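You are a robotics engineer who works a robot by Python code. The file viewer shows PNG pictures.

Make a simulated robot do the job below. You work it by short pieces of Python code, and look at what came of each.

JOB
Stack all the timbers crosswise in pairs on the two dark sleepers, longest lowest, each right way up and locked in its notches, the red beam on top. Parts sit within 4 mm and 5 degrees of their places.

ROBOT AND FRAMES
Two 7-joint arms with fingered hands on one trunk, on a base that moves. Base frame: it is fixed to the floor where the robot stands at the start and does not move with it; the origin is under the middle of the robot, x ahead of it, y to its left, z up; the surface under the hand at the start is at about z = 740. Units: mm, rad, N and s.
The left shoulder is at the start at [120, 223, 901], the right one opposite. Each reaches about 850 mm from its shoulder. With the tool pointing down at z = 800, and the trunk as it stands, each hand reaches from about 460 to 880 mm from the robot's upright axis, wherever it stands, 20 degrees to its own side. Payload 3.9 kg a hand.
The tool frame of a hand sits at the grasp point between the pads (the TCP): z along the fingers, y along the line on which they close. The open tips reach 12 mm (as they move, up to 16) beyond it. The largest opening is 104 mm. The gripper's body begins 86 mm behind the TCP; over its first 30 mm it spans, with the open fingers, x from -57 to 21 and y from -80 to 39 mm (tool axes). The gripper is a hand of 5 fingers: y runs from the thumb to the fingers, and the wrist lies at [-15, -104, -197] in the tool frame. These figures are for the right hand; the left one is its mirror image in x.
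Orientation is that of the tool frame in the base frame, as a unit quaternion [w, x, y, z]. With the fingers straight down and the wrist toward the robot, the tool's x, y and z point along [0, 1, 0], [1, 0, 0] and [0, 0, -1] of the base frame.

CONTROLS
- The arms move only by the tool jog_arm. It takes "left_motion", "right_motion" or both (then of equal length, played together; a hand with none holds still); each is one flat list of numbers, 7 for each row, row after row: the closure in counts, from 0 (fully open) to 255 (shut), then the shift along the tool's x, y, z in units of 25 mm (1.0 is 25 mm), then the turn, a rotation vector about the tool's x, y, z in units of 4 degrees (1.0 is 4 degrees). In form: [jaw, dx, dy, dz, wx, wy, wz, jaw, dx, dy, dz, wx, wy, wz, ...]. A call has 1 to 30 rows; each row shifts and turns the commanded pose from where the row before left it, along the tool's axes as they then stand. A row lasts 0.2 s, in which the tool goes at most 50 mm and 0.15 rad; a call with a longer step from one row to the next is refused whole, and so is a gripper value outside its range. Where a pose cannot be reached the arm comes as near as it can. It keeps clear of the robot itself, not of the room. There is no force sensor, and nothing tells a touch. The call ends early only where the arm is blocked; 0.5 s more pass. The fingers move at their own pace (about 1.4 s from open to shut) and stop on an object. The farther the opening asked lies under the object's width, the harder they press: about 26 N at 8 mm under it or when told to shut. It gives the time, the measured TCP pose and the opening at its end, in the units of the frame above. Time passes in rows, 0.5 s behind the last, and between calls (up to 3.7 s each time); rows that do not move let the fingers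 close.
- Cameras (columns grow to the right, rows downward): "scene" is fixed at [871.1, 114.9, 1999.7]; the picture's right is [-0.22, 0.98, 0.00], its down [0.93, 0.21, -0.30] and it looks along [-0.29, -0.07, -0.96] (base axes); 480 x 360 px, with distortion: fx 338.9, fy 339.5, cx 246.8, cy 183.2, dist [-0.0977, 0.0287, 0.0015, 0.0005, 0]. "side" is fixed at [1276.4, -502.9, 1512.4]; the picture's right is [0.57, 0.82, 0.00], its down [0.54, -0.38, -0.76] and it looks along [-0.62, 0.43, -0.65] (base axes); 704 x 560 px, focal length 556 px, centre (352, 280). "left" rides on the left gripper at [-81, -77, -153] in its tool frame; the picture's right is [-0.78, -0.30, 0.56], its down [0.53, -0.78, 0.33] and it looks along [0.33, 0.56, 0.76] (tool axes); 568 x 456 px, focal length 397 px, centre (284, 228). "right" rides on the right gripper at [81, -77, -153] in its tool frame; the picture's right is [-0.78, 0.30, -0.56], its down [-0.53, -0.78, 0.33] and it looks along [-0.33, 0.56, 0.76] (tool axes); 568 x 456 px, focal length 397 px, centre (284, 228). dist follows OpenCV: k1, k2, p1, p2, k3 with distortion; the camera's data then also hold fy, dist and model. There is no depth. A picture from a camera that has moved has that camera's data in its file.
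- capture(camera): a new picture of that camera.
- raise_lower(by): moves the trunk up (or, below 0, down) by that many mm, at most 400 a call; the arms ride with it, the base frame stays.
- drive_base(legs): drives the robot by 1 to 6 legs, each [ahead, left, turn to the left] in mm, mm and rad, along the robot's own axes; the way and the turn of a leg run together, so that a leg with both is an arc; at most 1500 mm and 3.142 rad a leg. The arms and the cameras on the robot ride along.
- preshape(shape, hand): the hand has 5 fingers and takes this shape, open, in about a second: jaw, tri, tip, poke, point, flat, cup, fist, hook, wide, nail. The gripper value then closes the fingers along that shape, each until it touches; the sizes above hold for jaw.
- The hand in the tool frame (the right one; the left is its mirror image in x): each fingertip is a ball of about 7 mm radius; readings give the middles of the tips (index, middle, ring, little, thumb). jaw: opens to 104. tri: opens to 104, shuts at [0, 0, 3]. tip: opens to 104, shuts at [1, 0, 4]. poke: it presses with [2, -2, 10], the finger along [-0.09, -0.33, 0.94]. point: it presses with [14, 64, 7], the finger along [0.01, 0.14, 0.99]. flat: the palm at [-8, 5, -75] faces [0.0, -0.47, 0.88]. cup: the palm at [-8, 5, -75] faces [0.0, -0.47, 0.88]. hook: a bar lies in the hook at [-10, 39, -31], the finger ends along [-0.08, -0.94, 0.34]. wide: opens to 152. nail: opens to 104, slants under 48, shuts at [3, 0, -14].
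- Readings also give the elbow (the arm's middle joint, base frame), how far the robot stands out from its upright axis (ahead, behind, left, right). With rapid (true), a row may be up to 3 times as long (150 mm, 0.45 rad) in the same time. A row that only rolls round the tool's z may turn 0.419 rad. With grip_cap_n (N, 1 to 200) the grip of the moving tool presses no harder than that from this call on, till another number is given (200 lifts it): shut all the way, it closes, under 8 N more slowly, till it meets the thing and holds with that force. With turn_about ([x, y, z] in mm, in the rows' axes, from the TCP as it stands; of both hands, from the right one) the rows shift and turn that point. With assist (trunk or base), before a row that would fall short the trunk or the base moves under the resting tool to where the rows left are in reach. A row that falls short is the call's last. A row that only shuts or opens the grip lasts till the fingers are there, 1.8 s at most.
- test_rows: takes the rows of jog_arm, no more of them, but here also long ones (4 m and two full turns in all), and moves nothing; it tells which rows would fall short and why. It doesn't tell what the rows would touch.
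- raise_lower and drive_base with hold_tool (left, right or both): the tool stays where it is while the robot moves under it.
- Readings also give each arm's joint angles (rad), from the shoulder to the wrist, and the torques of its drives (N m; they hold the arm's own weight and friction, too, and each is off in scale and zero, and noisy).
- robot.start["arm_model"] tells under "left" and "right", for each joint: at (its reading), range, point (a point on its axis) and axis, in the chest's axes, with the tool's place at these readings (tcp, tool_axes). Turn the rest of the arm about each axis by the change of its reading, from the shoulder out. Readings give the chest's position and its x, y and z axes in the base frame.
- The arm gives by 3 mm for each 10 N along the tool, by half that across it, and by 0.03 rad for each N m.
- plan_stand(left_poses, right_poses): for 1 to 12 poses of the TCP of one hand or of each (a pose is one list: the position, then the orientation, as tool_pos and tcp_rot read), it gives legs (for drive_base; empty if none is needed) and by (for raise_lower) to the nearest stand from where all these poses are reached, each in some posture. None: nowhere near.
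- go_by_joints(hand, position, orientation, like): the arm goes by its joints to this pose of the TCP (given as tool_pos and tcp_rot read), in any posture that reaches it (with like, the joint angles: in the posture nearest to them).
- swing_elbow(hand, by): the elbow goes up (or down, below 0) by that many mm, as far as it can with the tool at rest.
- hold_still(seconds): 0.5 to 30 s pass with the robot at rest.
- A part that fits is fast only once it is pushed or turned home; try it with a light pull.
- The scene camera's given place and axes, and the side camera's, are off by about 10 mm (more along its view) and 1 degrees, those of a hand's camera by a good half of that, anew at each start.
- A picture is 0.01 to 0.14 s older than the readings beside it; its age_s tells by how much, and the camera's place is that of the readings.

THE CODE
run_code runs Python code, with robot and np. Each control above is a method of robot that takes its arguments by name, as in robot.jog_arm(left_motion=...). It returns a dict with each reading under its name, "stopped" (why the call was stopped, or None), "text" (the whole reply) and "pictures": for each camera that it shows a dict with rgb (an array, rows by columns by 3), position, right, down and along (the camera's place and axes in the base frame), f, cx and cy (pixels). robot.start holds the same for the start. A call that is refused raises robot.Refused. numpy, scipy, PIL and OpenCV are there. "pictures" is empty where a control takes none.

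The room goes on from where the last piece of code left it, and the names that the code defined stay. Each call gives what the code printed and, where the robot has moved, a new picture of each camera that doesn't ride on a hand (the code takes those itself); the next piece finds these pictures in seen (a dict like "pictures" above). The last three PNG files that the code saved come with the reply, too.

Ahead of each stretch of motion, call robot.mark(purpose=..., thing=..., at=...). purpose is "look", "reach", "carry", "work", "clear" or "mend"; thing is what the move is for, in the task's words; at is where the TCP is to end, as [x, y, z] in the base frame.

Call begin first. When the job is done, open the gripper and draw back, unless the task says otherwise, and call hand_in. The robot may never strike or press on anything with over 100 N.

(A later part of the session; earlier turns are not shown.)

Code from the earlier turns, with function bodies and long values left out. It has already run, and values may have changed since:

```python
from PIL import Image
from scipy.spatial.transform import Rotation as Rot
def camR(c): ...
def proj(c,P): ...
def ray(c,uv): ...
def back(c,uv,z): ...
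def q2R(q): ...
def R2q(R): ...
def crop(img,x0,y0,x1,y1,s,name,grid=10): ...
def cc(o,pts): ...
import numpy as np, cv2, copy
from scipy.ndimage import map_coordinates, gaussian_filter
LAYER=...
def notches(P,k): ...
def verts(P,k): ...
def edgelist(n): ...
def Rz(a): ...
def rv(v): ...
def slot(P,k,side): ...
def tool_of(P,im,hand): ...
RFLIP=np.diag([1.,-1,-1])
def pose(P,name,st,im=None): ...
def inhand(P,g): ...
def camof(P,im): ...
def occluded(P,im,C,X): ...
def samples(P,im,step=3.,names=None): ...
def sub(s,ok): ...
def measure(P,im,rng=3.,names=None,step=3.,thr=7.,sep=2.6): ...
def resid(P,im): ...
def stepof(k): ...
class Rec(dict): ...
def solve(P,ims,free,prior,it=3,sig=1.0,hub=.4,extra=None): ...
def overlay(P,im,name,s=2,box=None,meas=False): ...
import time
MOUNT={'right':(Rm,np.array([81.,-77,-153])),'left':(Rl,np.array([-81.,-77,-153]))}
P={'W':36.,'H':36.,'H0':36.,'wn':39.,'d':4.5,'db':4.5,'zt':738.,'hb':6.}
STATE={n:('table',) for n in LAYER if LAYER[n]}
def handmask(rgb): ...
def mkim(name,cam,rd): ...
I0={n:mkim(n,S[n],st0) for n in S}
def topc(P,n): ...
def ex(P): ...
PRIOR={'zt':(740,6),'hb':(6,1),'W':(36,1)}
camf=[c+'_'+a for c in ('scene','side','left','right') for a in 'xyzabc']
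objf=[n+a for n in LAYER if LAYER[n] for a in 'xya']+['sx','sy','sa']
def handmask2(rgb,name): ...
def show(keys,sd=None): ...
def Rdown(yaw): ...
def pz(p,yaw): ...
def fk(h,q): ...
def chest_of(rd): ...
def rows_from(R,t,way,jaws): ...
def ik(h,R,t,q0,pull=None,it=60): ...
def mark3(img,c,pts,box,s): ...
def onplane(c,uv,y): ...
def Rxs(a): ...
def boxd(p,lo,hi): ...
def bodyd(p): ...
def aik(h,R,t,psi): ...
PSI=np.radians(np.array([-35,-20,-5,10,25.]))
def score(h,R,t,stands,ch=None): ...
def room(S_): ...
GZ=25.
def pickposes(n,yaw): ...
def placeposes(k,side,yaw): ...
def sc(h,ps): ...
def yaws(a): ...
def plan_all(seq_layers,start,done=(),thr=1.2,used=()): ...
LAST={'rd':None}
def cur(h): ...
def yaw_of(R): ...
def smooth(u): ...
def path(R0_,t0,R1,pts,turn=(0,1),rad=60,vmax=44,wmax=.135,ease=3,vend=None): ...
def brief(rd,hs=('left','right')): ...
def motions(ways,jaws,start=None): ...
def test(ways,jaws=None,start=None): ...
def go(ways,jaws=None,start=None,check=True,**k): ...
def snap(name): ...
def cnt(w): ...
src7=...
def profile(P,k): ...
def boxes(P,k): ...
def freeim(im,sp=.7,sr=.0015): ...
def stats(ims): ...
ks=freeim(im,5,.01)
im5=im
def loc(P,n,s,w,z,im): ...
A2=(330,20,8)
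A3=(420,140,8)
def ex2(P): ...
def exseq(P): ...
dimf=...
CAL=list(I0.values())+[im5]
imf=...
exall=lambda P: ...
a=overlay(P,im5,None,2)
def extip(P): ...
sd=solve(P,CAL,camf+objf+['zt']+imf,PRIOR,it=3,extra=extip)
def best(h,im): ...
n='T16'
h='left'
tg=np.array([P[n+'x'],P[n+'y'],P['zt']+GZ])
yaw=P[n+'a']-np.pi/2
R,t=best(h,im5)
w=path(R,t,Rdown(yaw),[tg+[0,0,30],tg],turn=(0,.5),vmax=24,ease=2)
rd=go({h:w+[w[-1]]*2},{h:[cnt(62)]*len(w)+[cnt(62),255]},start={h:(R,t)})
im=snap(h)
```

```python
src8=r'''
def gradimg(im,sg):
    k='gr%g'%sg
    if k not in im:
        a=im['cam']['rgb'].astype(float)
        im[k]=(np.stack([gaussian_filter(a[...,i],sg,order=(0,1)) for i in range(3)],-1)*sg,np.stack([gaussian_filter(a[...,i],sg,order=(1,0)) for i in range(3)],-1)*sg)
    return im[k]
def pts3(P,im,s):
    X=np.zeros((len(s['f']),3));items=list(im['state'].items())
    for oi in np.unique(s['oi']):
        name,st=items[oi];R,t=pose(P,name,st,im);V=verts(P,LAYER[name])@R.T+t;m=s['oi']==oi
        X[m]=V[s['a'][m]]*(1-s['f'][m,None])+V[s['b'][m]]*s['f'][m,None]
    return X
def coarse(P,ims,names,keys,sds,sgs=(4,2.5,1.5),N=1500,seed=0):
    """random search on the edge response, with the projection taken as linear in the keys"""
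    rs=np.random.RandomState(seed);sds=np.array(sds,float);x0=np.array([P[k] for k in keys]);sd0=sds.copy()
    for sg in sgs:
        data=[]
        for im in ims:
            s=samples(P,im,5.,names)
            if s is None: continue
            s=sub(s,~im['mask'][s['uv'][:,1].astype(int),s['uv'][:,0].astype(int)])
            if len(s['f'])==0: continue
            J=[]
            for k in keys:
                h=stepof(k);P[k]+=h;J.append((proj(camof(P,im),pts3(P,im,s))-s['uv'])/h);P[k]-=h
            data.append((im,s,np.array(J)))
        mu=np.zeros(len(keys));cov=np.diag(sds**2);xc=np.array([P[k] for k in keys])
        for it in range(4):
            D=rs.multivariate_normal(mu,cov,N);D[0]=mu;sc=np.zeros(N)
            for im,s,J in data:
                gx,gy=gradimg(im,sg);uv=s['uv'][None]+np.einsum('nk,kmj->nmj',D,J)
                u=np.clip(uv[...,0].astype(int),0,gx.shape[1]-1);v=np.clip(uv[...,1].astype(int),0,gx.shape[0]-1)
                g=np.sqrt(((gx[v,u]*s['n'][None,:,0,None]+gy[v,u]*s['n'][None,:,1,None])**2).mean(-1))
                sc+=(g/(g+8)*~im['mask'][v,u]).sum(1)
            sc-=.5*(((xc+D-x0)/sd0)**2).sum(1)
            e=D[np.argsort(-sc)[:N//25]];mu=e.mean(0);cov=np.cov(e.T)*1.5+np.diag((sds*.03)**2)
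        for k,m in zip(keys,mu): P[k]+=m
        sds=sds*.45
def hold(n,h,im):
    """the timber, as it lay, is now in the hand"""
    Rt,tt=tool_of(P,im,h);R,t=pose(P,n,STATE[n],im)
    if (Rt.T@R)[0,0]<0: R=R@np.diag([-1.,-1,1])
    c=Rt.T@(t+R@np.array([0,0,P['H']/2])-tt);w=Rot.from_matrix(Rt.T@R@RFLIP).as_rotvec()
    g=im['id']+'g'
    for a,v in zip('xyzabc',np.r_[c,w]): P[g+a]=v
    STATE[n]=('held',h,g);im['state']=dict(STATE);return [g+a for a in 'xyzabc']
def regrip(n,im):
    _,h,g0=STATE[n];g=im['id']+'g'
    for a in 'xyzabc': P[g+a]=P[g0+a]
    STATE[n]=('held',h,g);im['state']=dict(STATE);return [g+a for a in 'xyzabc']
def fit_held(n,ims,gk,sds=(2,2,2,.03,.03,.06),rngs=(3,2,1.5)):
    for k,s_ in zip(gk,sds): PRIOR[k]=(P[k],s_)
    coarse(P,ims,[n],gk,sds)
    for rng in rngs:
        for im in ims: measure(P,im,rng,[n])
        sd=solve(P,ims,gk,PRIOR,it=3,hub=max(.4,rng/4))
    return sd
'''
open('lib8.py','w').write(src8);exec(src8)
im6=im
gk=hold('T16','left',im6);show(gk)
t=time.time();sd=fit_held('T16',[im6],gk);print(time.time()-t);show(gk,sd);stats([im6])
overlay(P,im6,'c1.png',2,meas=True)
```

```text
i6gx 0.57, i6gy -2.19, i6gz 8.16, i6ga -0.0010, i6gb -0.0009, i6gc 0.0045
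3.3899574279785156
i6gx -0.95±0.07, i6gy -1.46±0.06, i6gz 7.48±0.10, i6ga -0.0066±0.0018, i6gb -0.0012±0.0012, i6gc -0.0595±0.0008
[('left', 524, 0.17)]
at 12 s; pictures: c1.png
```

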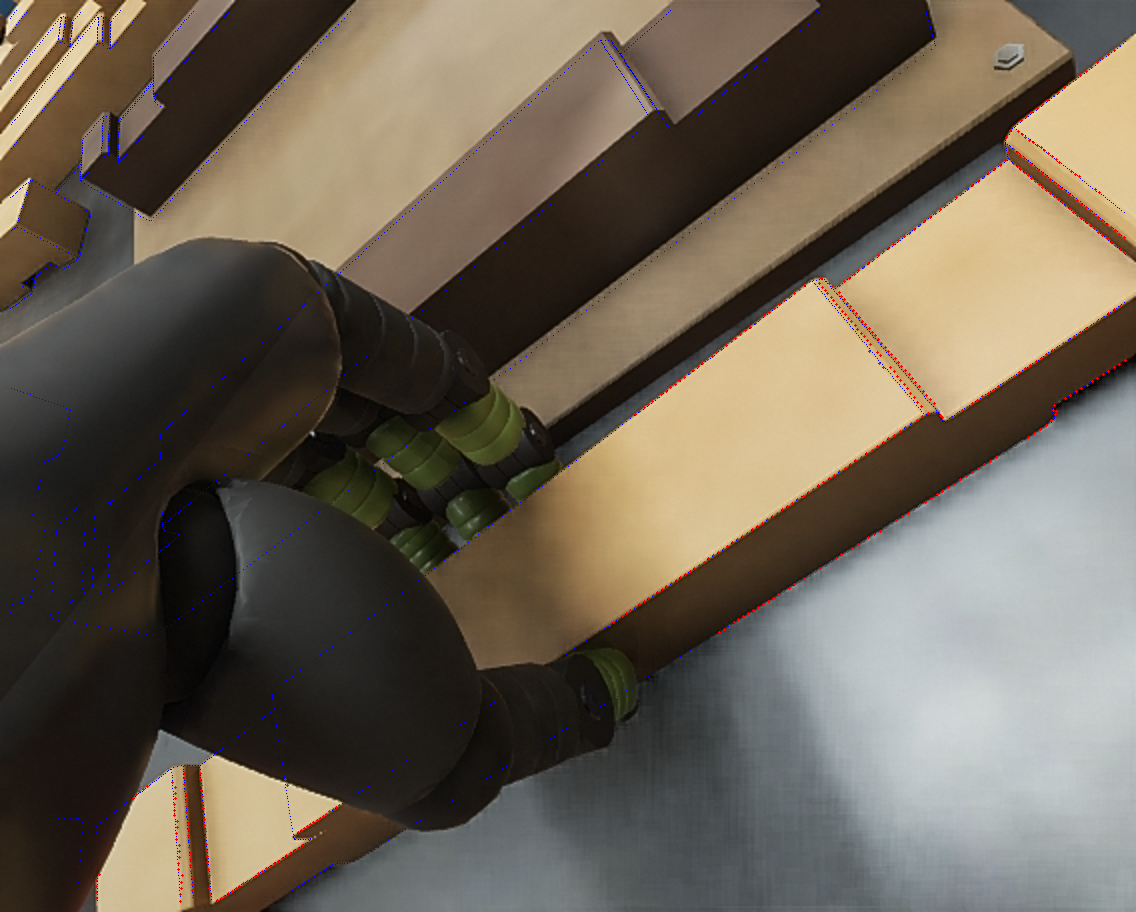

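```python
CH=(np.array(LAST['rd']['chest axes']).T,np.array(LAST['rd']['chest position'])-np.array([1.7,-1.1,0]))
def detail(h,R,t,st):
    Rs=Rz(st[2])@CH[0];ts=Rz(st[2])@CH[1]+[st[0],st[1],0]
    q,E,cl,d=aik(h,(Rs.T@R)[None],(Rs.T@(t-ts))[None],PSI)
    print(h,np.round(t),'d',np.round(d),'cl',np.round(cl[0]));print(np.round(q[0,[0,2,4]],2))
st=np.array([-22,-60,np.radians(30)])
for R,t in placeposes(1,-1,P['sa'])[:1]: detail('left',R,t,st);detail('left',R,t,np.zeros(3))
for R,t in placeposes(1,1,P['sa'])[:1]: detail('right',R,t,st);detail('left',R,t,np.zeros(3))
for R,t in placeposes(1,-1,P['sa'])[:1]: detail('right',R,t,st)
for R,t in pickposes('T4',np.pi/2)[:1]: detail('right',R,t,st)
for R,t in pickposes('T17',P['T17a']+np.pi/2)[:1]: detail('left',R,t,st)
```

```text
left [283. 207. 800.] d [361.] cl [109. 121. 126. 125. 118.]
[[ 0.56  0.63 -0.96  2.05  0.49 -1.21  0.51]
 [ 1.1   0.75 -1.61  2.05  0.53 -0.98  0.96]
 [ 1.61  0.6  -2.24  2.05  0.43 -0.76  1.5 ]]
left [283. 207. 800.] d [244.] cl [86. 86. 86. 86. 86.]
[[-0.15  0.84 -0.51  2.48  0.1  -1.35  0.88]
 [ 0.55  1.14 -1.33  2.48  0.09 -1.3   1.4 ]
 [ 1.51  0.98 -2.41  2.48  0.06 -1.26  1.93]]
right [505. 193. 800.] d [551.] cl [55. 64. 70. 71. 68.]
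[[ 0.99  0.09 -1.14  1.15  0.23 -1.56  1.49]
 [ 1.26  0.14 -1.62  1.15  0.65 -1.43  1.76]
 [ 1.52  0.06 -2.09  1.15  1.03 -1.21  1.96]]
left [505. 193. 800.] d [426.] cl [112. 125. 133. 133. 128.]
[[ 0.6   0.65 -0.79  1.79  0.43 -1.25  0.74]
 [ 1.08  0.82 -1.46  1.79  0.57 -1.04  1.14]
 [ 1.61  0.72 -2.18  1.79  0.61 -0.8   1.58]]
right [283. 207. 800.] d [483.] cl [30. 40. 46. 46. 41.]
[[ 0.9  -0.07 -1.42  1.53  0.24 -1.98  1.92]
 [ 1.24 -0.09 -1.79  1.53  0.72 -1.8   2.26]
 [ 1.57 -0.22 -2.13  1.53  1.11 -1.51  2.49]]
right [ 590. -322.  766.] d [577.] cl [146. 154. 161. 164. 165.]
[[ 0.35  0.93 -0.03  0.96  1.54 -1.46 -1.57]
 [ 0.5   1.15 -0.63  0.96  2.01 -1.22 -1.63]
 [ 1.1   1.25 -1.66  0.96  2.55 -1.03 -1.8 ]]
left [374. 537. 766.] d [589.] cl [ 87.  94.  99. 101.  99.]
[[ 0.98  0.37 -0.9   0.86  0.24 -1.29  1.36]
 [ 1.19  0.45 -1.46  0.86  0.65 -1.19  1.57]
 [ 1.41  0.41 -2.04  0.86  1.05 -1.02  1.74]]
at 12 s; pictures: none, as the robot has not moved
```

```python
def drive(x,y,a,**k):
    x0,y0,a0=LAST['rd']['robot x, y, heading'];th=a-a0
    d=(Rz(-a0)@[x-x0,y-y0,0])[:2]
    V=np.eye(2) if abs(th)<1e-4 else np.array([[np.sin(th),-(1-np.cos(th))],[1-np.cos(th),np.sin(th)]])/th
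    l=np.linalg.solve(V,d);rd=robot.drive_base(legs=[[float(l[0]),float(l[1]),float(th)]],**k);LAST['rd']=rd
    if rd['stopped']: print(rd['text']);raise RuntimeError('drive stopped')
    return rd
h='left';R,t=cur(h)
robot.mark(purpose='carry',thing='longest timber',at=(slot(P,1,-1)[1]+[0,0,GZ]).tolist())
rd=go({h:path(R,t,R,[t+[0,0,95]],vmax=30,ease=2)})
rd=drive(-22,-60,np.radians(30));brief(rd)
im7=snap(h);gk=regrip('T16',im7);sd=fit_held('T16',[im7],gk);show(gk,sd);stats([im7]);print(rd['left_fingertips'])
overlay(P,im7,'c1.png',2)
```

```text
left [107.8, 500.2, 861.1] yaw -63.0 tilt [-0.11 -0.03] w 23.4 q [1.58, 1.28, -1.93, 1.41, 2.32, -1.23, -1.76] elbow [-177.7, 466.1, 1170.3]
right [378.9, 112.6, 990.3] yaw 30.2 tilt [-0.17 -0.3 ] w 103.4 q [1.7, 0.53, -1.65, 2.12, -2.16, 1.52, -1.52] elbow [433.1, -223.3, 1208.4]
t 15.2 base [-24.6, -56.6, 0.522] chest [-40.1, -66.9, 1182.5] stopped None
i7gx -0.05±0.05, i7gy -1.84±0.06, i7gz 7.50±0.09, i7ga 0.0021±0.0019, i7gb -0.0374±0.0010, i7gc -0.0152±0.0007
[('left', 490, 0.14)]
[[-5.3, 19.9, 3.8], [11.2, 20.7, 3.8], [26.8, 20.9, -0.3], [42.8, 16.1, -12.3], [-0.4, -23.6, 2.9]]
at 15 s; pictures: scene, side, c1.png
```

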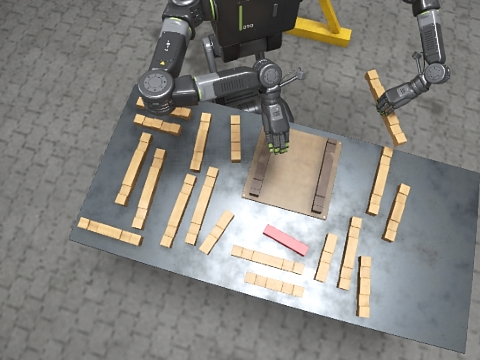

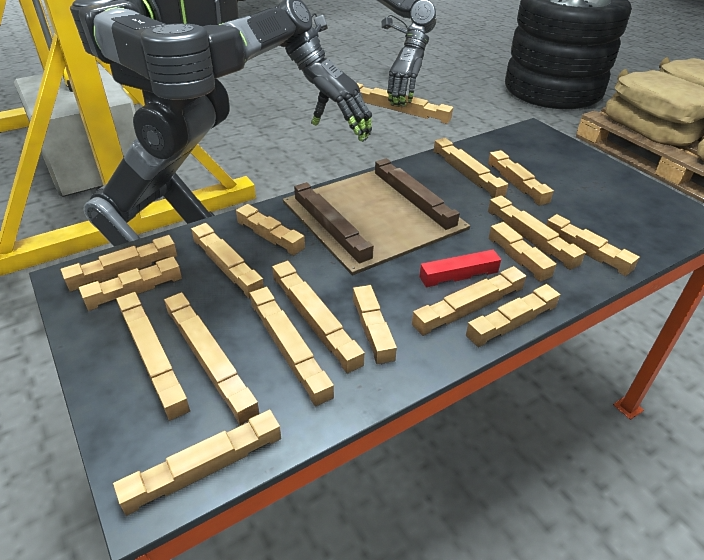

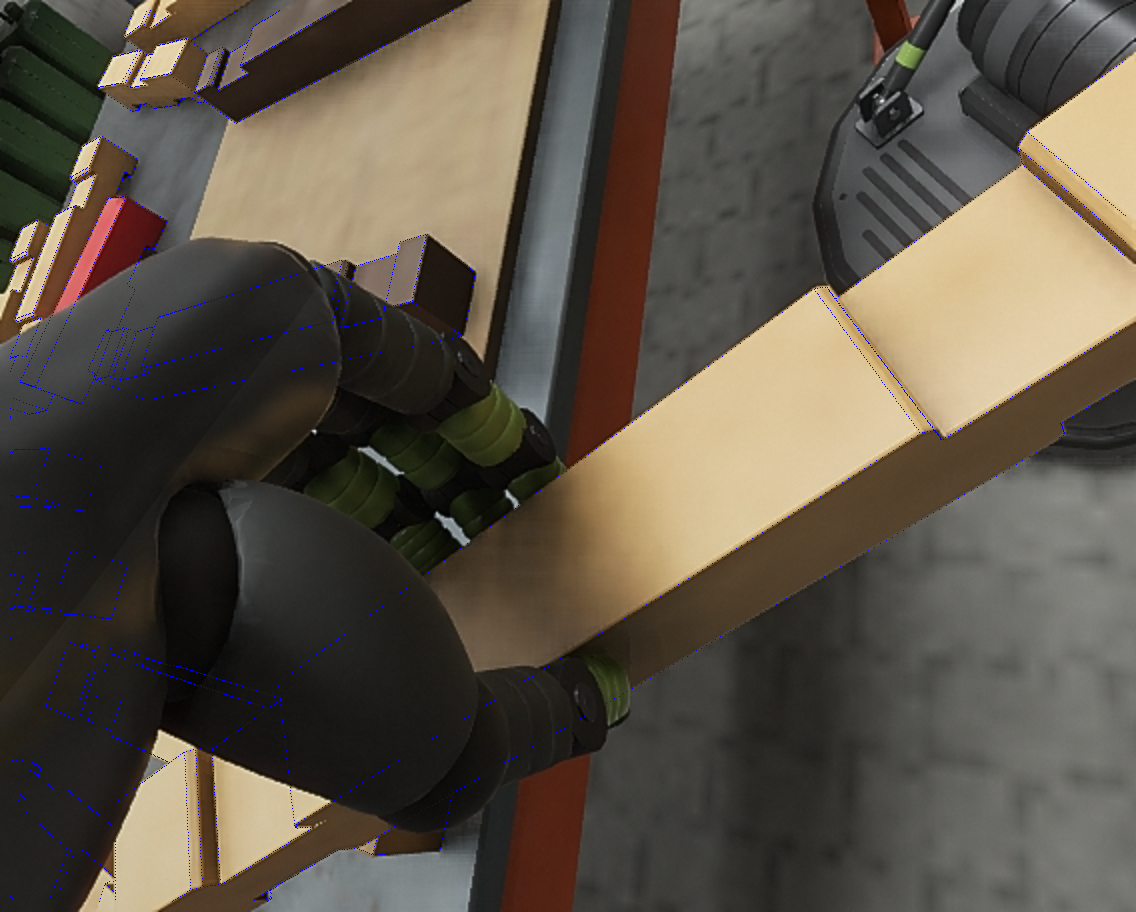

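```python
def qfor(h,R,t,psi):
    Rc,tc=chest_of(LAST['rd']);q,E,cl,d=aik(h,(Rc.T@R)[None],(Rc.T@(t-tc))[None],np.radians(np.array([psi],float)));return q[0,0]
yaw=P['T4a']+np.pi/2;tg=np.array([P['T4x'],P['T4y'],P['zt']+GZ])
for z in (100,140):
    q1=qfor('right',Rdown(yaw),tg+[0,0,z],-15);q0=np.array(LAST['rd']['right_joint angles']);print(np.round(q1,2))
    Rc,tc=chest_of(LAST['rd'])
    for u in np.linspace(0,1,11):
        R,t,pts,_=fk('right',q0+(q1-q0)*u);print(np.round(Rc@t+tc),np.round((Rc@R)[:,2],2),np.round(Rc@pts[5]+tc))
```

```text
[ 0.36  1.24 -0.27  1.18  1.89 -1.38 -1.4 ]
[377. 111. 992.] [-0. -0. -1.] [ 295.   45. 1190.]
[306. 134. 987.] [-0.56  0.15 -0.82] [ 341.   41. 1188.]
[ 278.  169. 1050.] [-0.85  0.4  -0.33] [ 391.   26. 1178.]
[ 334.  193. 1139.] [-0.73  0.64  0.25] [ 4.420e+02 -1.000e+00  1.162e+03]
[ 468.  175. 1197.] [-0.23  0.72  0.65] [ 490.  -41. 1141.]
[ 628.   99. 1185.] [0.4  0.58 0.71] [ 532.  -91. 1117.]
[ 748.  -22. 1105.] [0.87 0.26 0.42] [ 565. -151. 1093.]
[ 786. -152.  992.] [ 0.99 -0.08 -0.08] [ 589. -218. 1073.]
[ 748. -252.  895.] [ 0.78 -0.27 -0.57] [ 602. -289. 1060.]
[ 670. -305.  849.] [ 0.39 -0.23 -0.89] [ 607. -360. 1056.]
[ 591. -323.  866.] [ 0.  0. -1.] [ 605. -427. 1063.]
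[ 0.4   1.3  -0.27  1.23  1.92 -1.42 -1.34]
[377. 111. 992.] [-0. -0. -1.] [ 295.   45. 1190.]
[306. 133. 989.] [-0.56  0.15 -0.82] [ 341.   39. 1189.]
[ 279.  168. 1054.] [-0.85  0.41 -0.33] [ 392.   22. 1181.]
[ 337.  189. 1146.] [-0.72  0.65  0.26] [ 443.   -7. 1168.]
[ 472.  168. 1208.] [-0.21  0.72  0.66] [ 490.  -48. 1149.]
[ 631.   88. 1199.] [0.42 0.56 0.71] [ 531.  -99. 1129.]
[ 749.  -35. 1123.] [0.88 0.23 0.41] [ 564. -160. 1110.]
[ 786. -163. 1016.] [ 0.99 -0.1  -0.08] [ 587. -226. 1095.]
[ 748. -259.  924.] [ 0.77 -0.28 -0.57] [ 601. -295. 1088.]
[ 671. -308.  884.] [ 0.38 -0.23 -0.9 ] [ 606. -364. 1091.]
[ 591. -323.  906.] [ 0.  0. -1.] [ 605. -427. 1103.]
at 15 s; pictures: none, as the robot has not moved
```

```python
q1=qfor('right',Rdown(yaw),tg+[0,0,115],-15)
robot.mark(purpose='reach',thing='second longest timber of the first pair',at=tg.tolist())
try:
    rd=robot.go_by_joints(hand='right',position=(tg+[0,0,115]).tolist(),orientation=[float(x) for x in R2q(Rdown(yaw))],like=[float(x) for x in q1]);LAST['rd']=rd;brief(rd)
except robot.Refused as e: print('refused',e)
```

```text
left [108.0, 497.9, 863.0] yaw -63.1 tilt [-0.14  0.08] w 23.5 q [1.58, 1.28, -1.94, 1.41, 2.32, -1.23, -1.76] elbow [-176.0, 467.6, 1174.7]
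right [590.2, -322.7, 881.2] yaw 89.7 tilt [-0.23  0.  ] w 103.7 q [0.36, 1.25, -0.23, 1.2, 1.88, -1.42, -1.37] elbow [306.6, -482.7, 1088.4]
t 20.9 base [-24.6, -56.6, 0.522] chest [-39.9, -68.4, 1181.9] stopped None
at 21 s; pictures: scene, side
```

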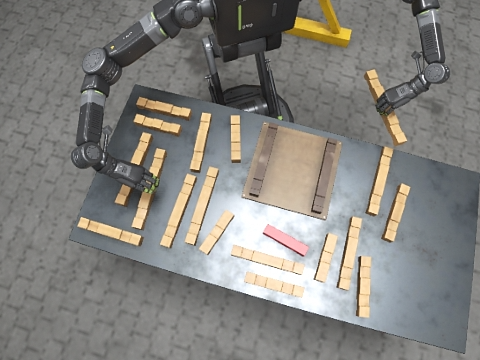

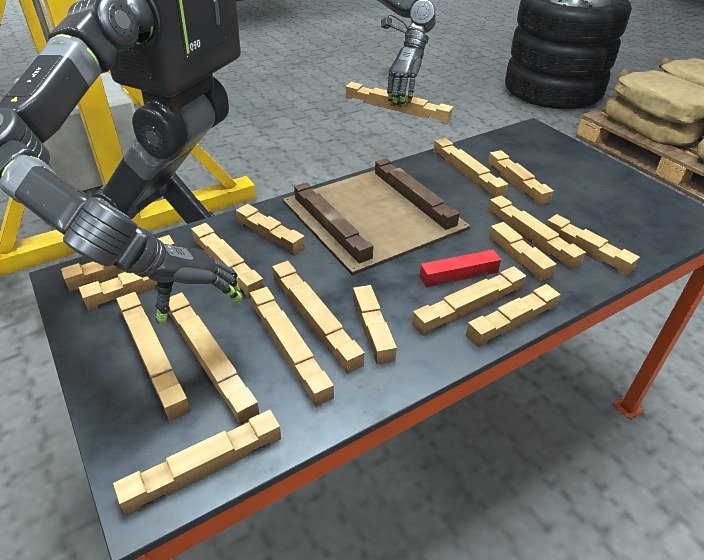

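```python
src9=r'''
def target(n,side,yaw,dz=0.,off=(0,0),slotpose=None):
    """tool pose that puts the held timber in its place, dz above it"""
    _,h,g=STATE[n];Rg,tg=inhand(P,g);R,t=slotpose or slot(P,LAYER[n],side)
    c=[Rr@Rg.T for Rr in (R,R@np.diag([-1.,-1,1]))]
    Rt=max(c,key=lambda X:np.trace(X.T@Rdown(yaw)))
    return Rt,t+np.array([off[0],off[1],dz])-Rt@tg
def err(n,side,im,slotpose=None):
    """held or placed timber against its place: along, across, up (mm); roll, pitch, yaw (deg)"""
    R,t=pose(P,n,im['state'][n],im);Rs,ts=slotpose or slot(P,LAYER[n],side)
    if (Rs.T@R)[0,0]<0: R=R@np.diag([-1.,-1,1])
    return np.r_[Rs.T@(t-ts),np.degrees(Rot.from_matrix(Rs.T@R).as_rotvec())]
def static(im,ex=()): return [n for n,s in im['state'].items() if s[0]!='held' and n not in ex]
def fit_view(im,names,sp=1.2,sr=.003,crs=True):
    ks=freeim(im,sp,sr)
    if crs: coarse(P,[im],names,ks,[sp]*3+[sr]*3,sgs=(2.5,1.5),N=600)
    for rng in (2.5,1.5):
        measure(P,im,rng,names);sd=solve(P,[im],ks,PRIOR,it=2)
    return ks,sd
'''
open('lib9.py','w').write(src9);exec(src9)
n='T16';h='left';side=-1
Rt,tt=target(n,side,P['sa'],24);R,t=cur(h);print(t,tt)
w=path(R,t,Rt,[[tt[0],tt[1],t[2]],tt],turn=(0,.8),rad=50,vmax=38,wmax=.11);print(len(w))
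robot.mark(purpose='carry',thing='longest timber',at=(tt-[0,0,24]).tolist())
rd=go({h:w});brief(rd,[h])
im8=snap(h);gk=regrip(n,im8);sd=fit_held(n,[im8],gk);show(gk,sd);stats([im8])
ks,sd=fit_view(im8,static(im8));show(ks,sd);stats([im8]);print(np.round(err(n,side,im8),2))
overlay(P,im8,'c1.png',2,meas=True)
```

```text
[108.  497.9 863. ] [284.96768695 206.59396632 824.83179128]
14
left [282.8, 209.3, 825.3] yaw -4.7 tilt [0.66 2.16] w 23.9 q [1.39, 0.74, -1.88, 2.12, 0.54, -0.94, 1.14] elbow [-6.7, 446.8, 1117.4]
t 24.9 base [-24.6, -56.6, 0.522] chest [-38.0, -68.3, 1180.3] stopped None
i8gx -0.21±0.04, i8gy -1.89±0.07, i8gz 7.91±0.08, i8ga 0.0028±0.0022, i8gb -0.0378±0.0009, i8gc -0.0305±0.0006
[('left', 532, 0.14)]
i8l_x -0.01±0.46, i8l_y 0.08±0.12, i8l_z -0.36±0.37, i8l_a 0.0005±0.0010, i8l_b 0.0011±0.0010, i8l_c 0.0002±0.0005
[('left', 550, 0.12)]
[ 1.34  1.64 23.36 -0.15 -0.12  0.68]
at 25 s; pictures: scene, side, c1.png
```

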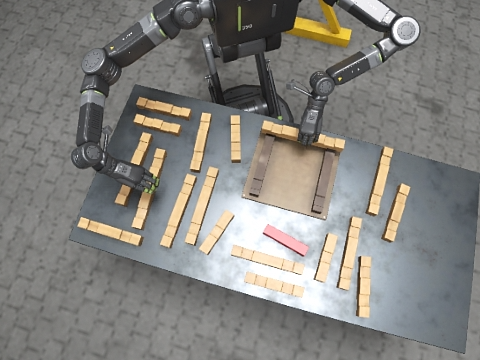

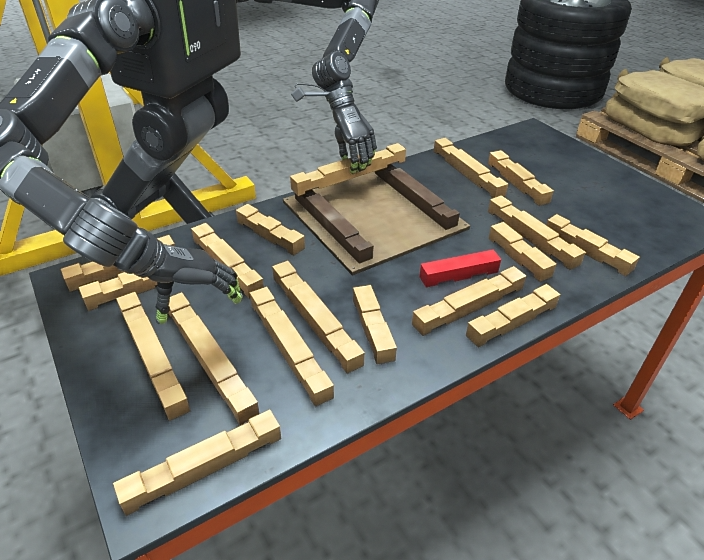

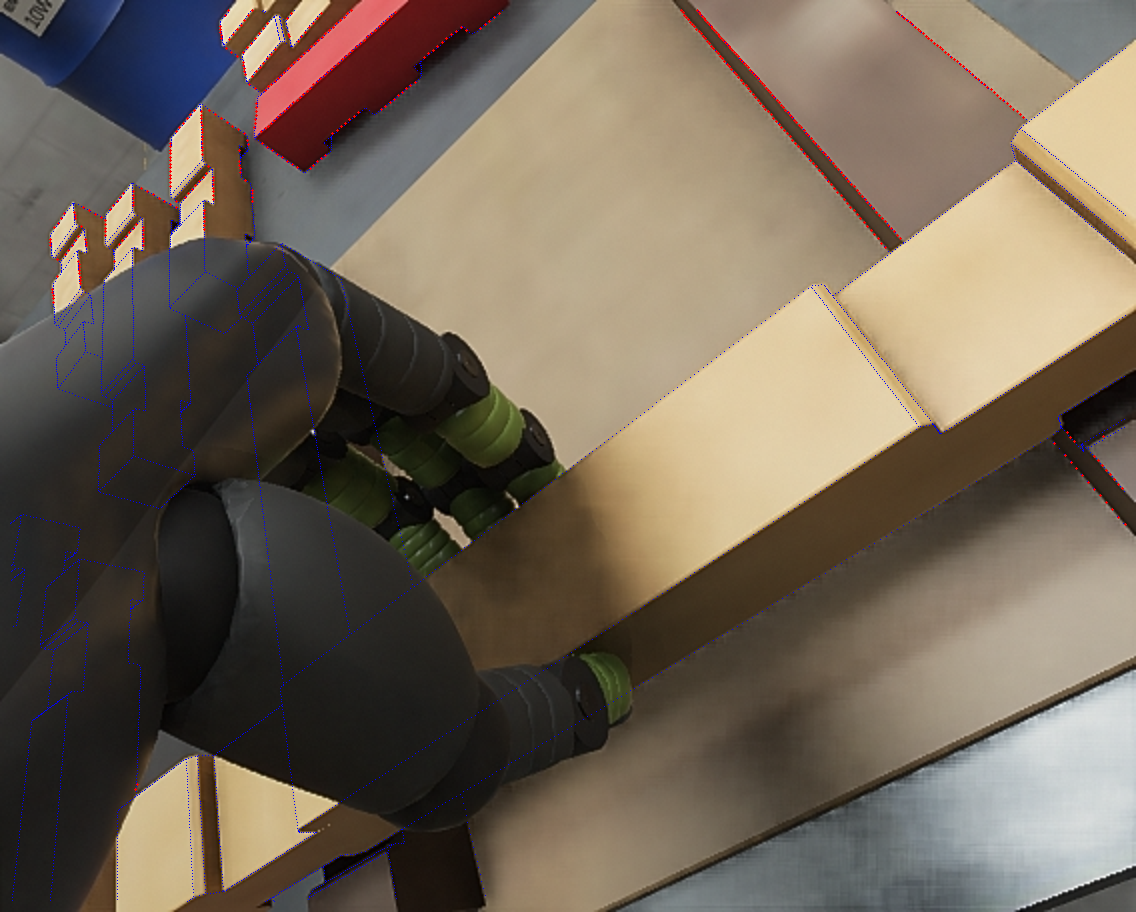

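```python
def snapfix(name,ref):
    """a fixed camera's picture, with the tool pose of the hand picture ref"""
    im=snap(name);im['tools']=dict(im['tools']);h=ref['name'];im['tools'][h]=tool_of(P,ref,h);im['state']=dict(STATE);return im
s8=snapfix('side',im8)
Q=dict(P);measure(Q,s8,1.5,[n]);sd=solve(Q,[s8],gk,{k:(P[k],2 if k[-1] in 'xyz' else .01) for k in gk},it=3);print([round(Q[k]-P[k],4) for k in gk],sd)
overlay(P,s8,'c2.png',6,(270,110,480,280))
R,t=tool_of(P,im8,h);Rt,tt=target(n,side,P['sa'],0)
w=[(Rt,tt+[0,0,z]) for z in (21,17,12,7,3,0,-1)]
rd=go({h:w},start={h:(R,t)});brief(rd,[h])
im9=snap(h);gk=regrip(n,im9);sd=fit_held(n,[im9],gk,(1,1,1,.02,.02,.02));show(gk,sd);stats([im9])
ks,sd=fit_view(im9,static(im9),.6,.0015,False);show(ks,sd);stats([im9]);print(np.round(err(n,side,im9),2))
overlay(P,im9,'c1.png',2,meas=True)
```

```text
[np.float64(0.0076), np.float64(0.2674), np.float64(0.4628), np.float64(0.0035), np.float64(0.0004), np.float64(-0.0005)] {'i8gx': np.float64(1.0331559104795895), 'i8gy': np.float64(1.5160217695181324), 'i8gz': np.float64(1.063586928347735), 'i8ga': np.float64(0.009416573319189723), 'i8gb': np.float64(0.005201691931046612), 'i8gc': np.float64(0.006799700128328195)}
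left [285.4, 205.2, 800.9] yaw -5.4 tilt [0.26 2.1 ] w 23.8 q [1.34, 0.71, -1.91, 2.06, 0.49, -0.9, 1.15] elbow [-2.3, 440.2, 1107.2]
t 26.3 base [-24.6, -56.6, 0.522] chest [-39.6, -69.4, 1182.4] stopped None
i10gx -0.03±0.04, i10gy -2.02±0.06, i10gz 7.68±0.08, i10ga 0.0006±0.0018, i10gb -0.0392±0.0008, i10gc -0.0348±0.0006
[('left', 523, 0.12)]
i10l_x -0.24±0.37, i10l_y 0.80±0.08, i10l_z -0.42±0.27, i10l_a 0.0015±0.0008, i10l_b 0.0003±0.0007, i10l_c 0.0009±0.0004
[('left', 533, 0.11)]
[-0.52 -0.09  0.27 -0.03  0.09  0.23]
at 26 s; pictures: scene, side, c2.png, c1.png
```

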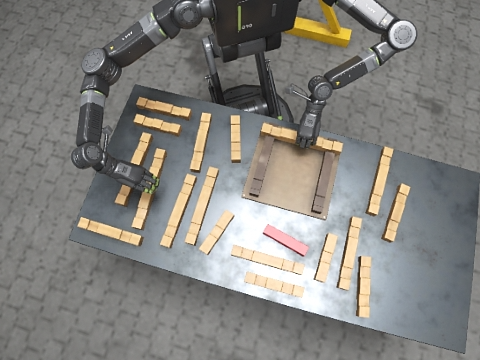

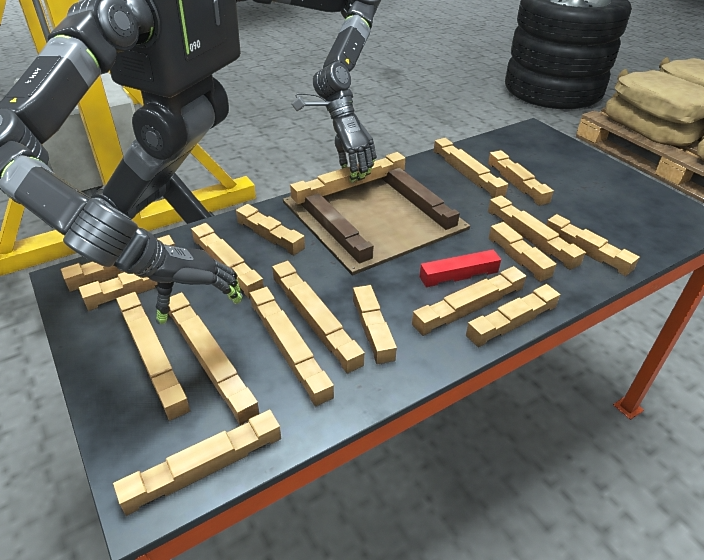

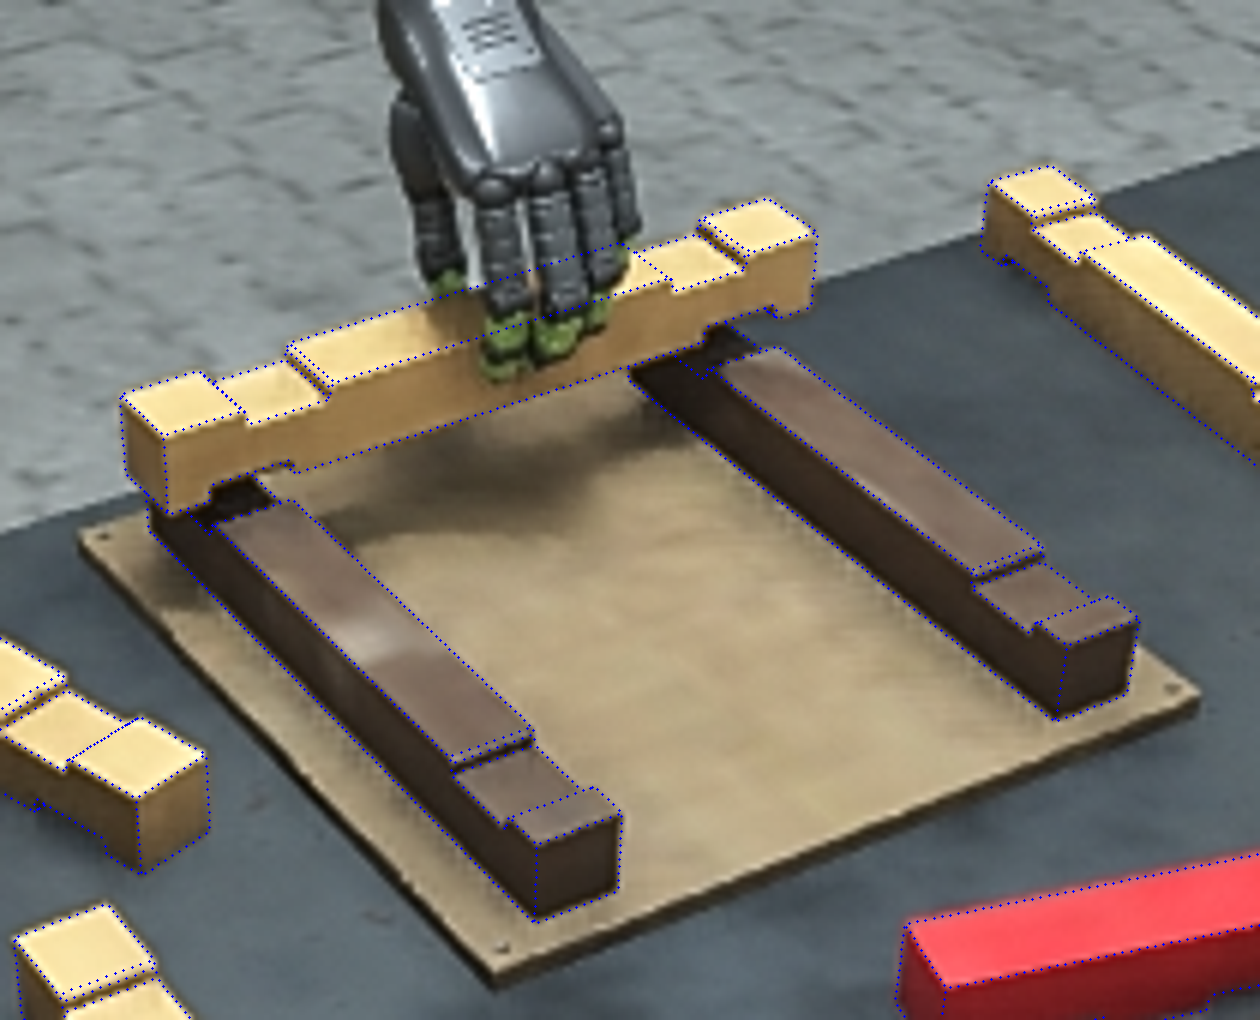

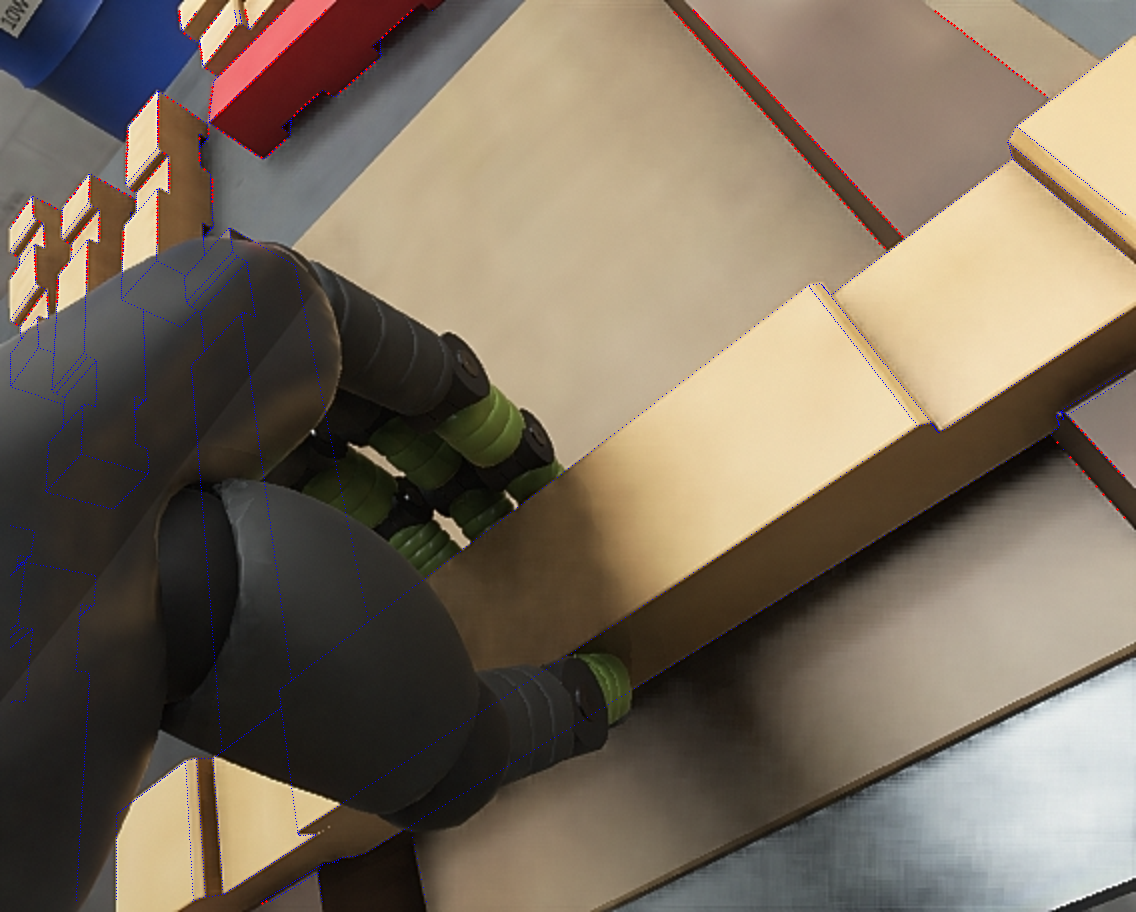

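```python
src10=r'''
def settle(n,side,im):
    e=err(n,side,im);STATE[n]=('slot',side)
    for a,v in zip(('du','dv','dw','ru','rv','rw'),(np.clip(e[0],-1,1),np.clip(e[1],-1,1),0,0,0,np.radians(np.clip(e[5],-.4,.4)))): P[n+a]=float(v)
def grasp_pose(n,yaw0):
    yaw=P[n+'a']+np.pi/2;yaw=yaw+np.round((yaw0-yaw)/np.pi)*np.pi
    return Rdown(yaw),np.array([P[n+'x'],P[n+'y'],P['zt']+GZ])
def check_slot(names,ims,out=None):
    """free six-way fit of placed timbers in the given pictures"""
    Q=dict(P);ks=[n+a for n in names for a in('du','dv','dw','ru','rv','rw')]
    pr={k:(0,3 if k[-2]=='d' else .02) for k in ks}
    for rng in (2.5,1.5):
        for im in ims: measure(Q,im,rng,names)
        sd=solve(Q,ims,ks,pr,it=2)
    for n in names: print(n,'off (along,across,up)',np.round([Q[n+a] for a in('du','dv','dw')],2),'deg',np.round(np.degrees([Q[n+a] for a in('ru','rv','rw')]),2),'sd',np.round([sd[n+a] for a in('du','dv','dw')],1))
    return Q
'''
open('lib10.py','w').write(src10);exec(src10)
R,t=tool_of(P,im9,h);Rn,tn=grasp_pose('T17',np.pi/2)
w=[(R,t)]+path(R,t,Rn,[t+[0,0,85],tn+[0,0,115]],turn=(.15,1),rad=60);print(len(w))
robot.mark(purpose='clear',thing='longest timber',at=(tn+[0,0,115]).tolist())
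rd=go({h:w},{h:cnt(62)},start={h:(R,t)});brief(rd)
settle(n,side,im9)
s1=snap('side');s2=snap('scene');Q=check_slot([n],[s1,s2])
imr=snap('right');ks=freeim(imr,3,.006);ks,sd=fit_view(imr,static(imr),3,.006);show(ks,sd);stats([imr])
overlay(P,imr,'c1.png',2,meas=True);overlay(P,s1,'c2.png',5,(270,110,480,280))
```

```text
17
left [373.0, 537.0, 878.5] yaw 82.2 tilt [-0.02 -0.34] w 63.0 q [1.48, 0.57, -1.68, 1.12, 0.89, -1.34, 1.61] elbow [47.2, 425.2, 1140.9]
right [590.1, -322.0, 880.0] yaw 89.5 tilt [-0.23 -0.11] w 103.7 q [0.35, 1.26, -0.22, 1.22, 1.88, -1.41, -1.36] elbow [304.5, -484.5, 1085.6]
t 31.2 base [-24.6, -56.6, 0.522] chest [-38.3, -69.3, 1180.7] stopped None
T16 off (along,across,up) [-0.14  0.52 -0.45] deg [ 0.81 -0.12  0.14] sd [1.1 1.2 0.9]
i13r_x -1.07±0.12, i13r_y -1.15±0.05, i13r_z -0.11±0.14, i13r_a -0.0016±0.0004, i13r_b 0.0037±0.0006, i13r_c -0.0002±0.0003
[('right', 1365, 0.24)]
at 31 s; pictures: scene, side, c1.png, c2.png
```

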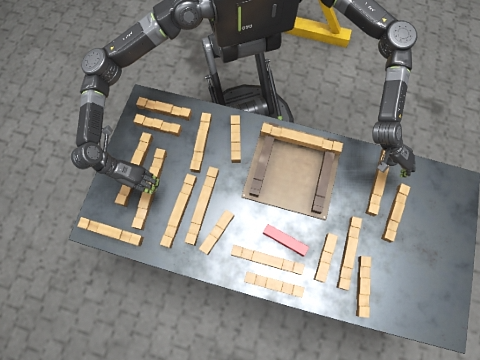

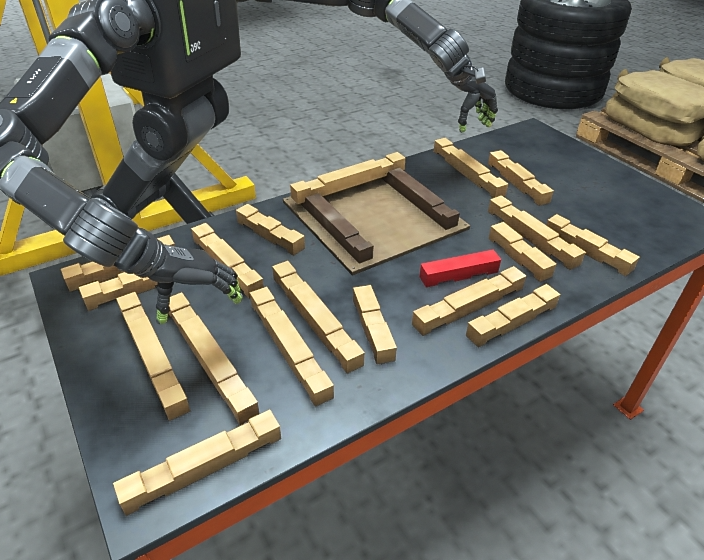

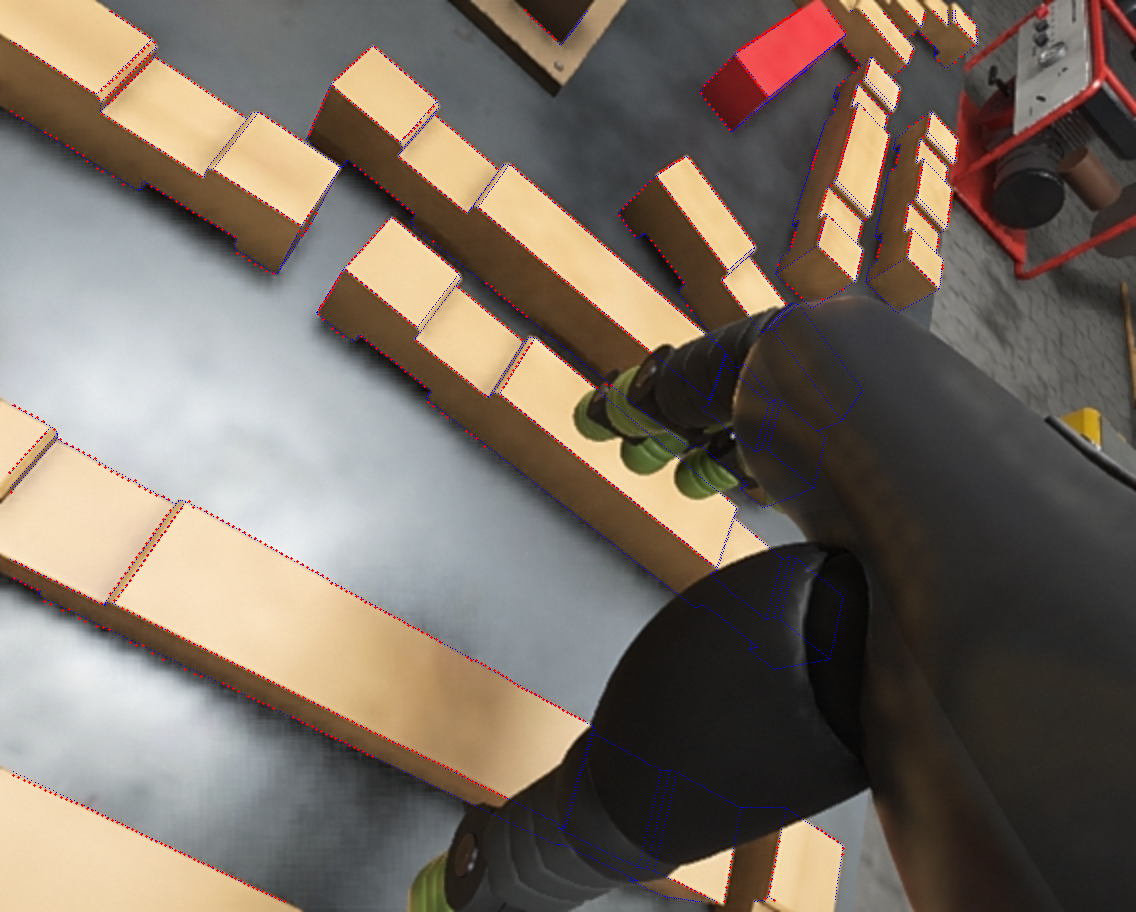

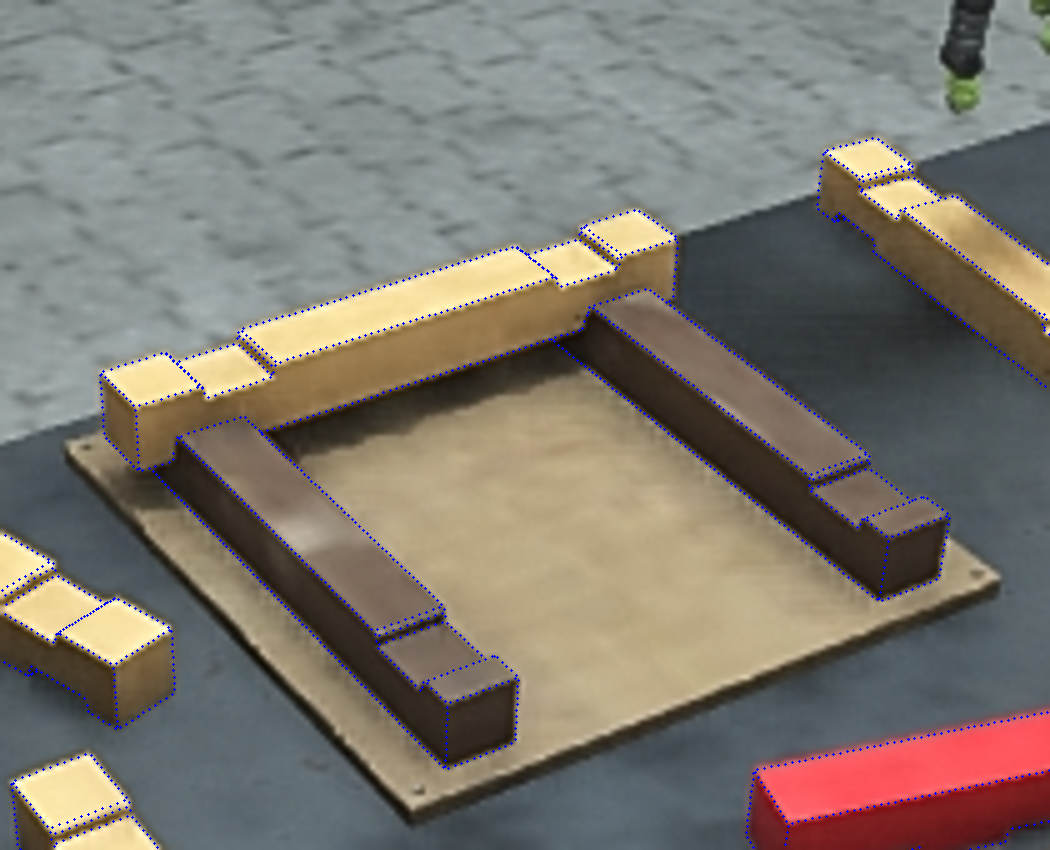

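```python
iml=snap('left');fit_view(iml,static(iml))
CAL+=[imr,iml,im7,im8,im9,s1,s2]
def bundle(ims,it=2,rng=1.5,remeasure=True):
    f=[]
    for i_ in ims:
        if i_['name'] in MOUNT: f+=freeim(i_,.6,.0015)
        if remeasure or i_.get('meas') is None: measure(P,i_,rng,static(i_))
    return solve(P,ims,camf+objf+['zt']+f,PRIOR,it=it,extra=extip),f
t=time.time();sd,f=bundle(CAL,3);print(time.time()-t);stats(CAL);show(camf,sd);show(['zt','sx','sy','sa','T4x','T4y','T4a'],sd);show(f)
def grab(n,h,im,yaw0):
    Rn,tn=grasp_pose(n,yaw0);R,t=tool_of(P,im,h)
    w=path(R,t,Rn,[tn+[0,0,min(35,(t[2]-tn[2])*.55)],tn],turn=(0,.5),vmax=26,ease=2)
    rd=go({h:w+[w[-1]]*2},{h:[cnt(62)]*len(w)+[cnt(62),255]},start={h:(R,t)});brief(rd,[h])
    im=snap(h);gk=hold(n,h,im);sd=fit_held(n,[im],gk);show(gk);stats([im]);return im
robot.mark(purpose='reach',thing='longest timber',at=grasp_pose('T4',np.pi/2)[1].tolist())
im=grab('T4','right',imr,np.pi/2);overlay(P,im,'c1.png',2,meas=True)
```

```text
16.661498069763184
[('scene', 524, 0.09), ('right', 1031, 0.16), ('left', 1030, 0.1), ('side', 1912, 0.17), ('left', 1226, 0.15), ('right', 1363, 0.21), ('left', 622, 0.16), ('left', 339, 0.16), ('left', 561, 0.11), ('left', 543, 0.11), ('side', 1856, 0.16), ('scene', 533, 0.1)]
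scene_x -3.70±3.87, scene_y -6.56±3.42, scene_z -6.38±1.70, scene_a 0.0010±0.0030, scene_b -0.0091±0.0025, scene_c -0.0119±0.0013, side_x -2.54±0.99, side_y -3.78±1.04, side_z 4.90±1.35, side_a 0.0048±0.0006, side_b -0.0165±0.0009, side_c 0.0051±0.0007, left_x 4.59±0.40, left_y 1.86±0.36, left_z 10.80±1.12, left_a 0.0072±0.0009, left_b -0.0043±0.0008, left_c -0.0035±0.0010, right_x -5.82±0.66, right_y 7.34±0.60, right_z -1.60±1.22, right_a -0.0034±0.0013, right_b 0.0153±0.0013, right_c -0.0007±0.0013
zt 741.30±1.13, sx 394.55±0.33, sy 200.51±0.30, sa -0.0639±0.0011, T4x 590.11±0.66, T4y -321.03±0.41, T4a -0.0097±0.0012
i2r_x 0.61, i2r_y -0.29, i2r_z 0.21, i2r_a -0.0002, i2r_b -0.0003, i2r_c 0.0009, i3l_x 0.46, i3l_y 0.06, i3l_z -0.10, i3l_a -0.0004, i3l_b 0.0001, i3l_c 0.0000, i5l_x -0.53, i5l_y 0.52, i5l_z 0.75, i5l_a -0.0007, i5l_b 0.0009, i5l_c -0.0003, i13r_x -0.15, i13r_y -0.43, i13r_z -0.17, i13r_a -0.0008, i13r_b 0.0010, i13r_c -0.0005, i14l_x -0.41, i14l_y 0.04, i14l_z -0.78, i14l_a -0.0011, i14l_b 0.0012, i14l_c -0.0006, i7l_x 0.30, i7l_y -0.24, i7l_z 0.02, i7l_a -0.0006, i7l_b -0.0004, i7l_c 0.0004, i8l_x 0.06, i8l_y -0.16, i8l_z 0.06, i8l_a -0.0005, i8l_b 0.0006, i8l_c -0.0000, i10l_x -0.29, i10l_y 0.57, i10l_z 0.02, i10l_a 0.0007, i10l_b -0.0002, i10l_c 0.0006
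right [588.4, -321.3, 767.8] yaw 89.4 tilt [0.23 0.11] w 24.6 q [0.33, 1.08, -0.26, 1.03, 1.79, -1.31, -1.55] elbow [308.3, -456.4, 1032.7]
t 35.4 base [-24.6, -56.6, 0.522] chest [-38.1, -69.4, 1180.7] stopped None
i15gx 0.44, i15gy -0.88, i15gz 8.09, i15ga 0.0016, i15gb 0.0008, i15gc 0.0500
[('right', 422, 0.11)]
at 35 s; pictures: scene, side, c1.png
```

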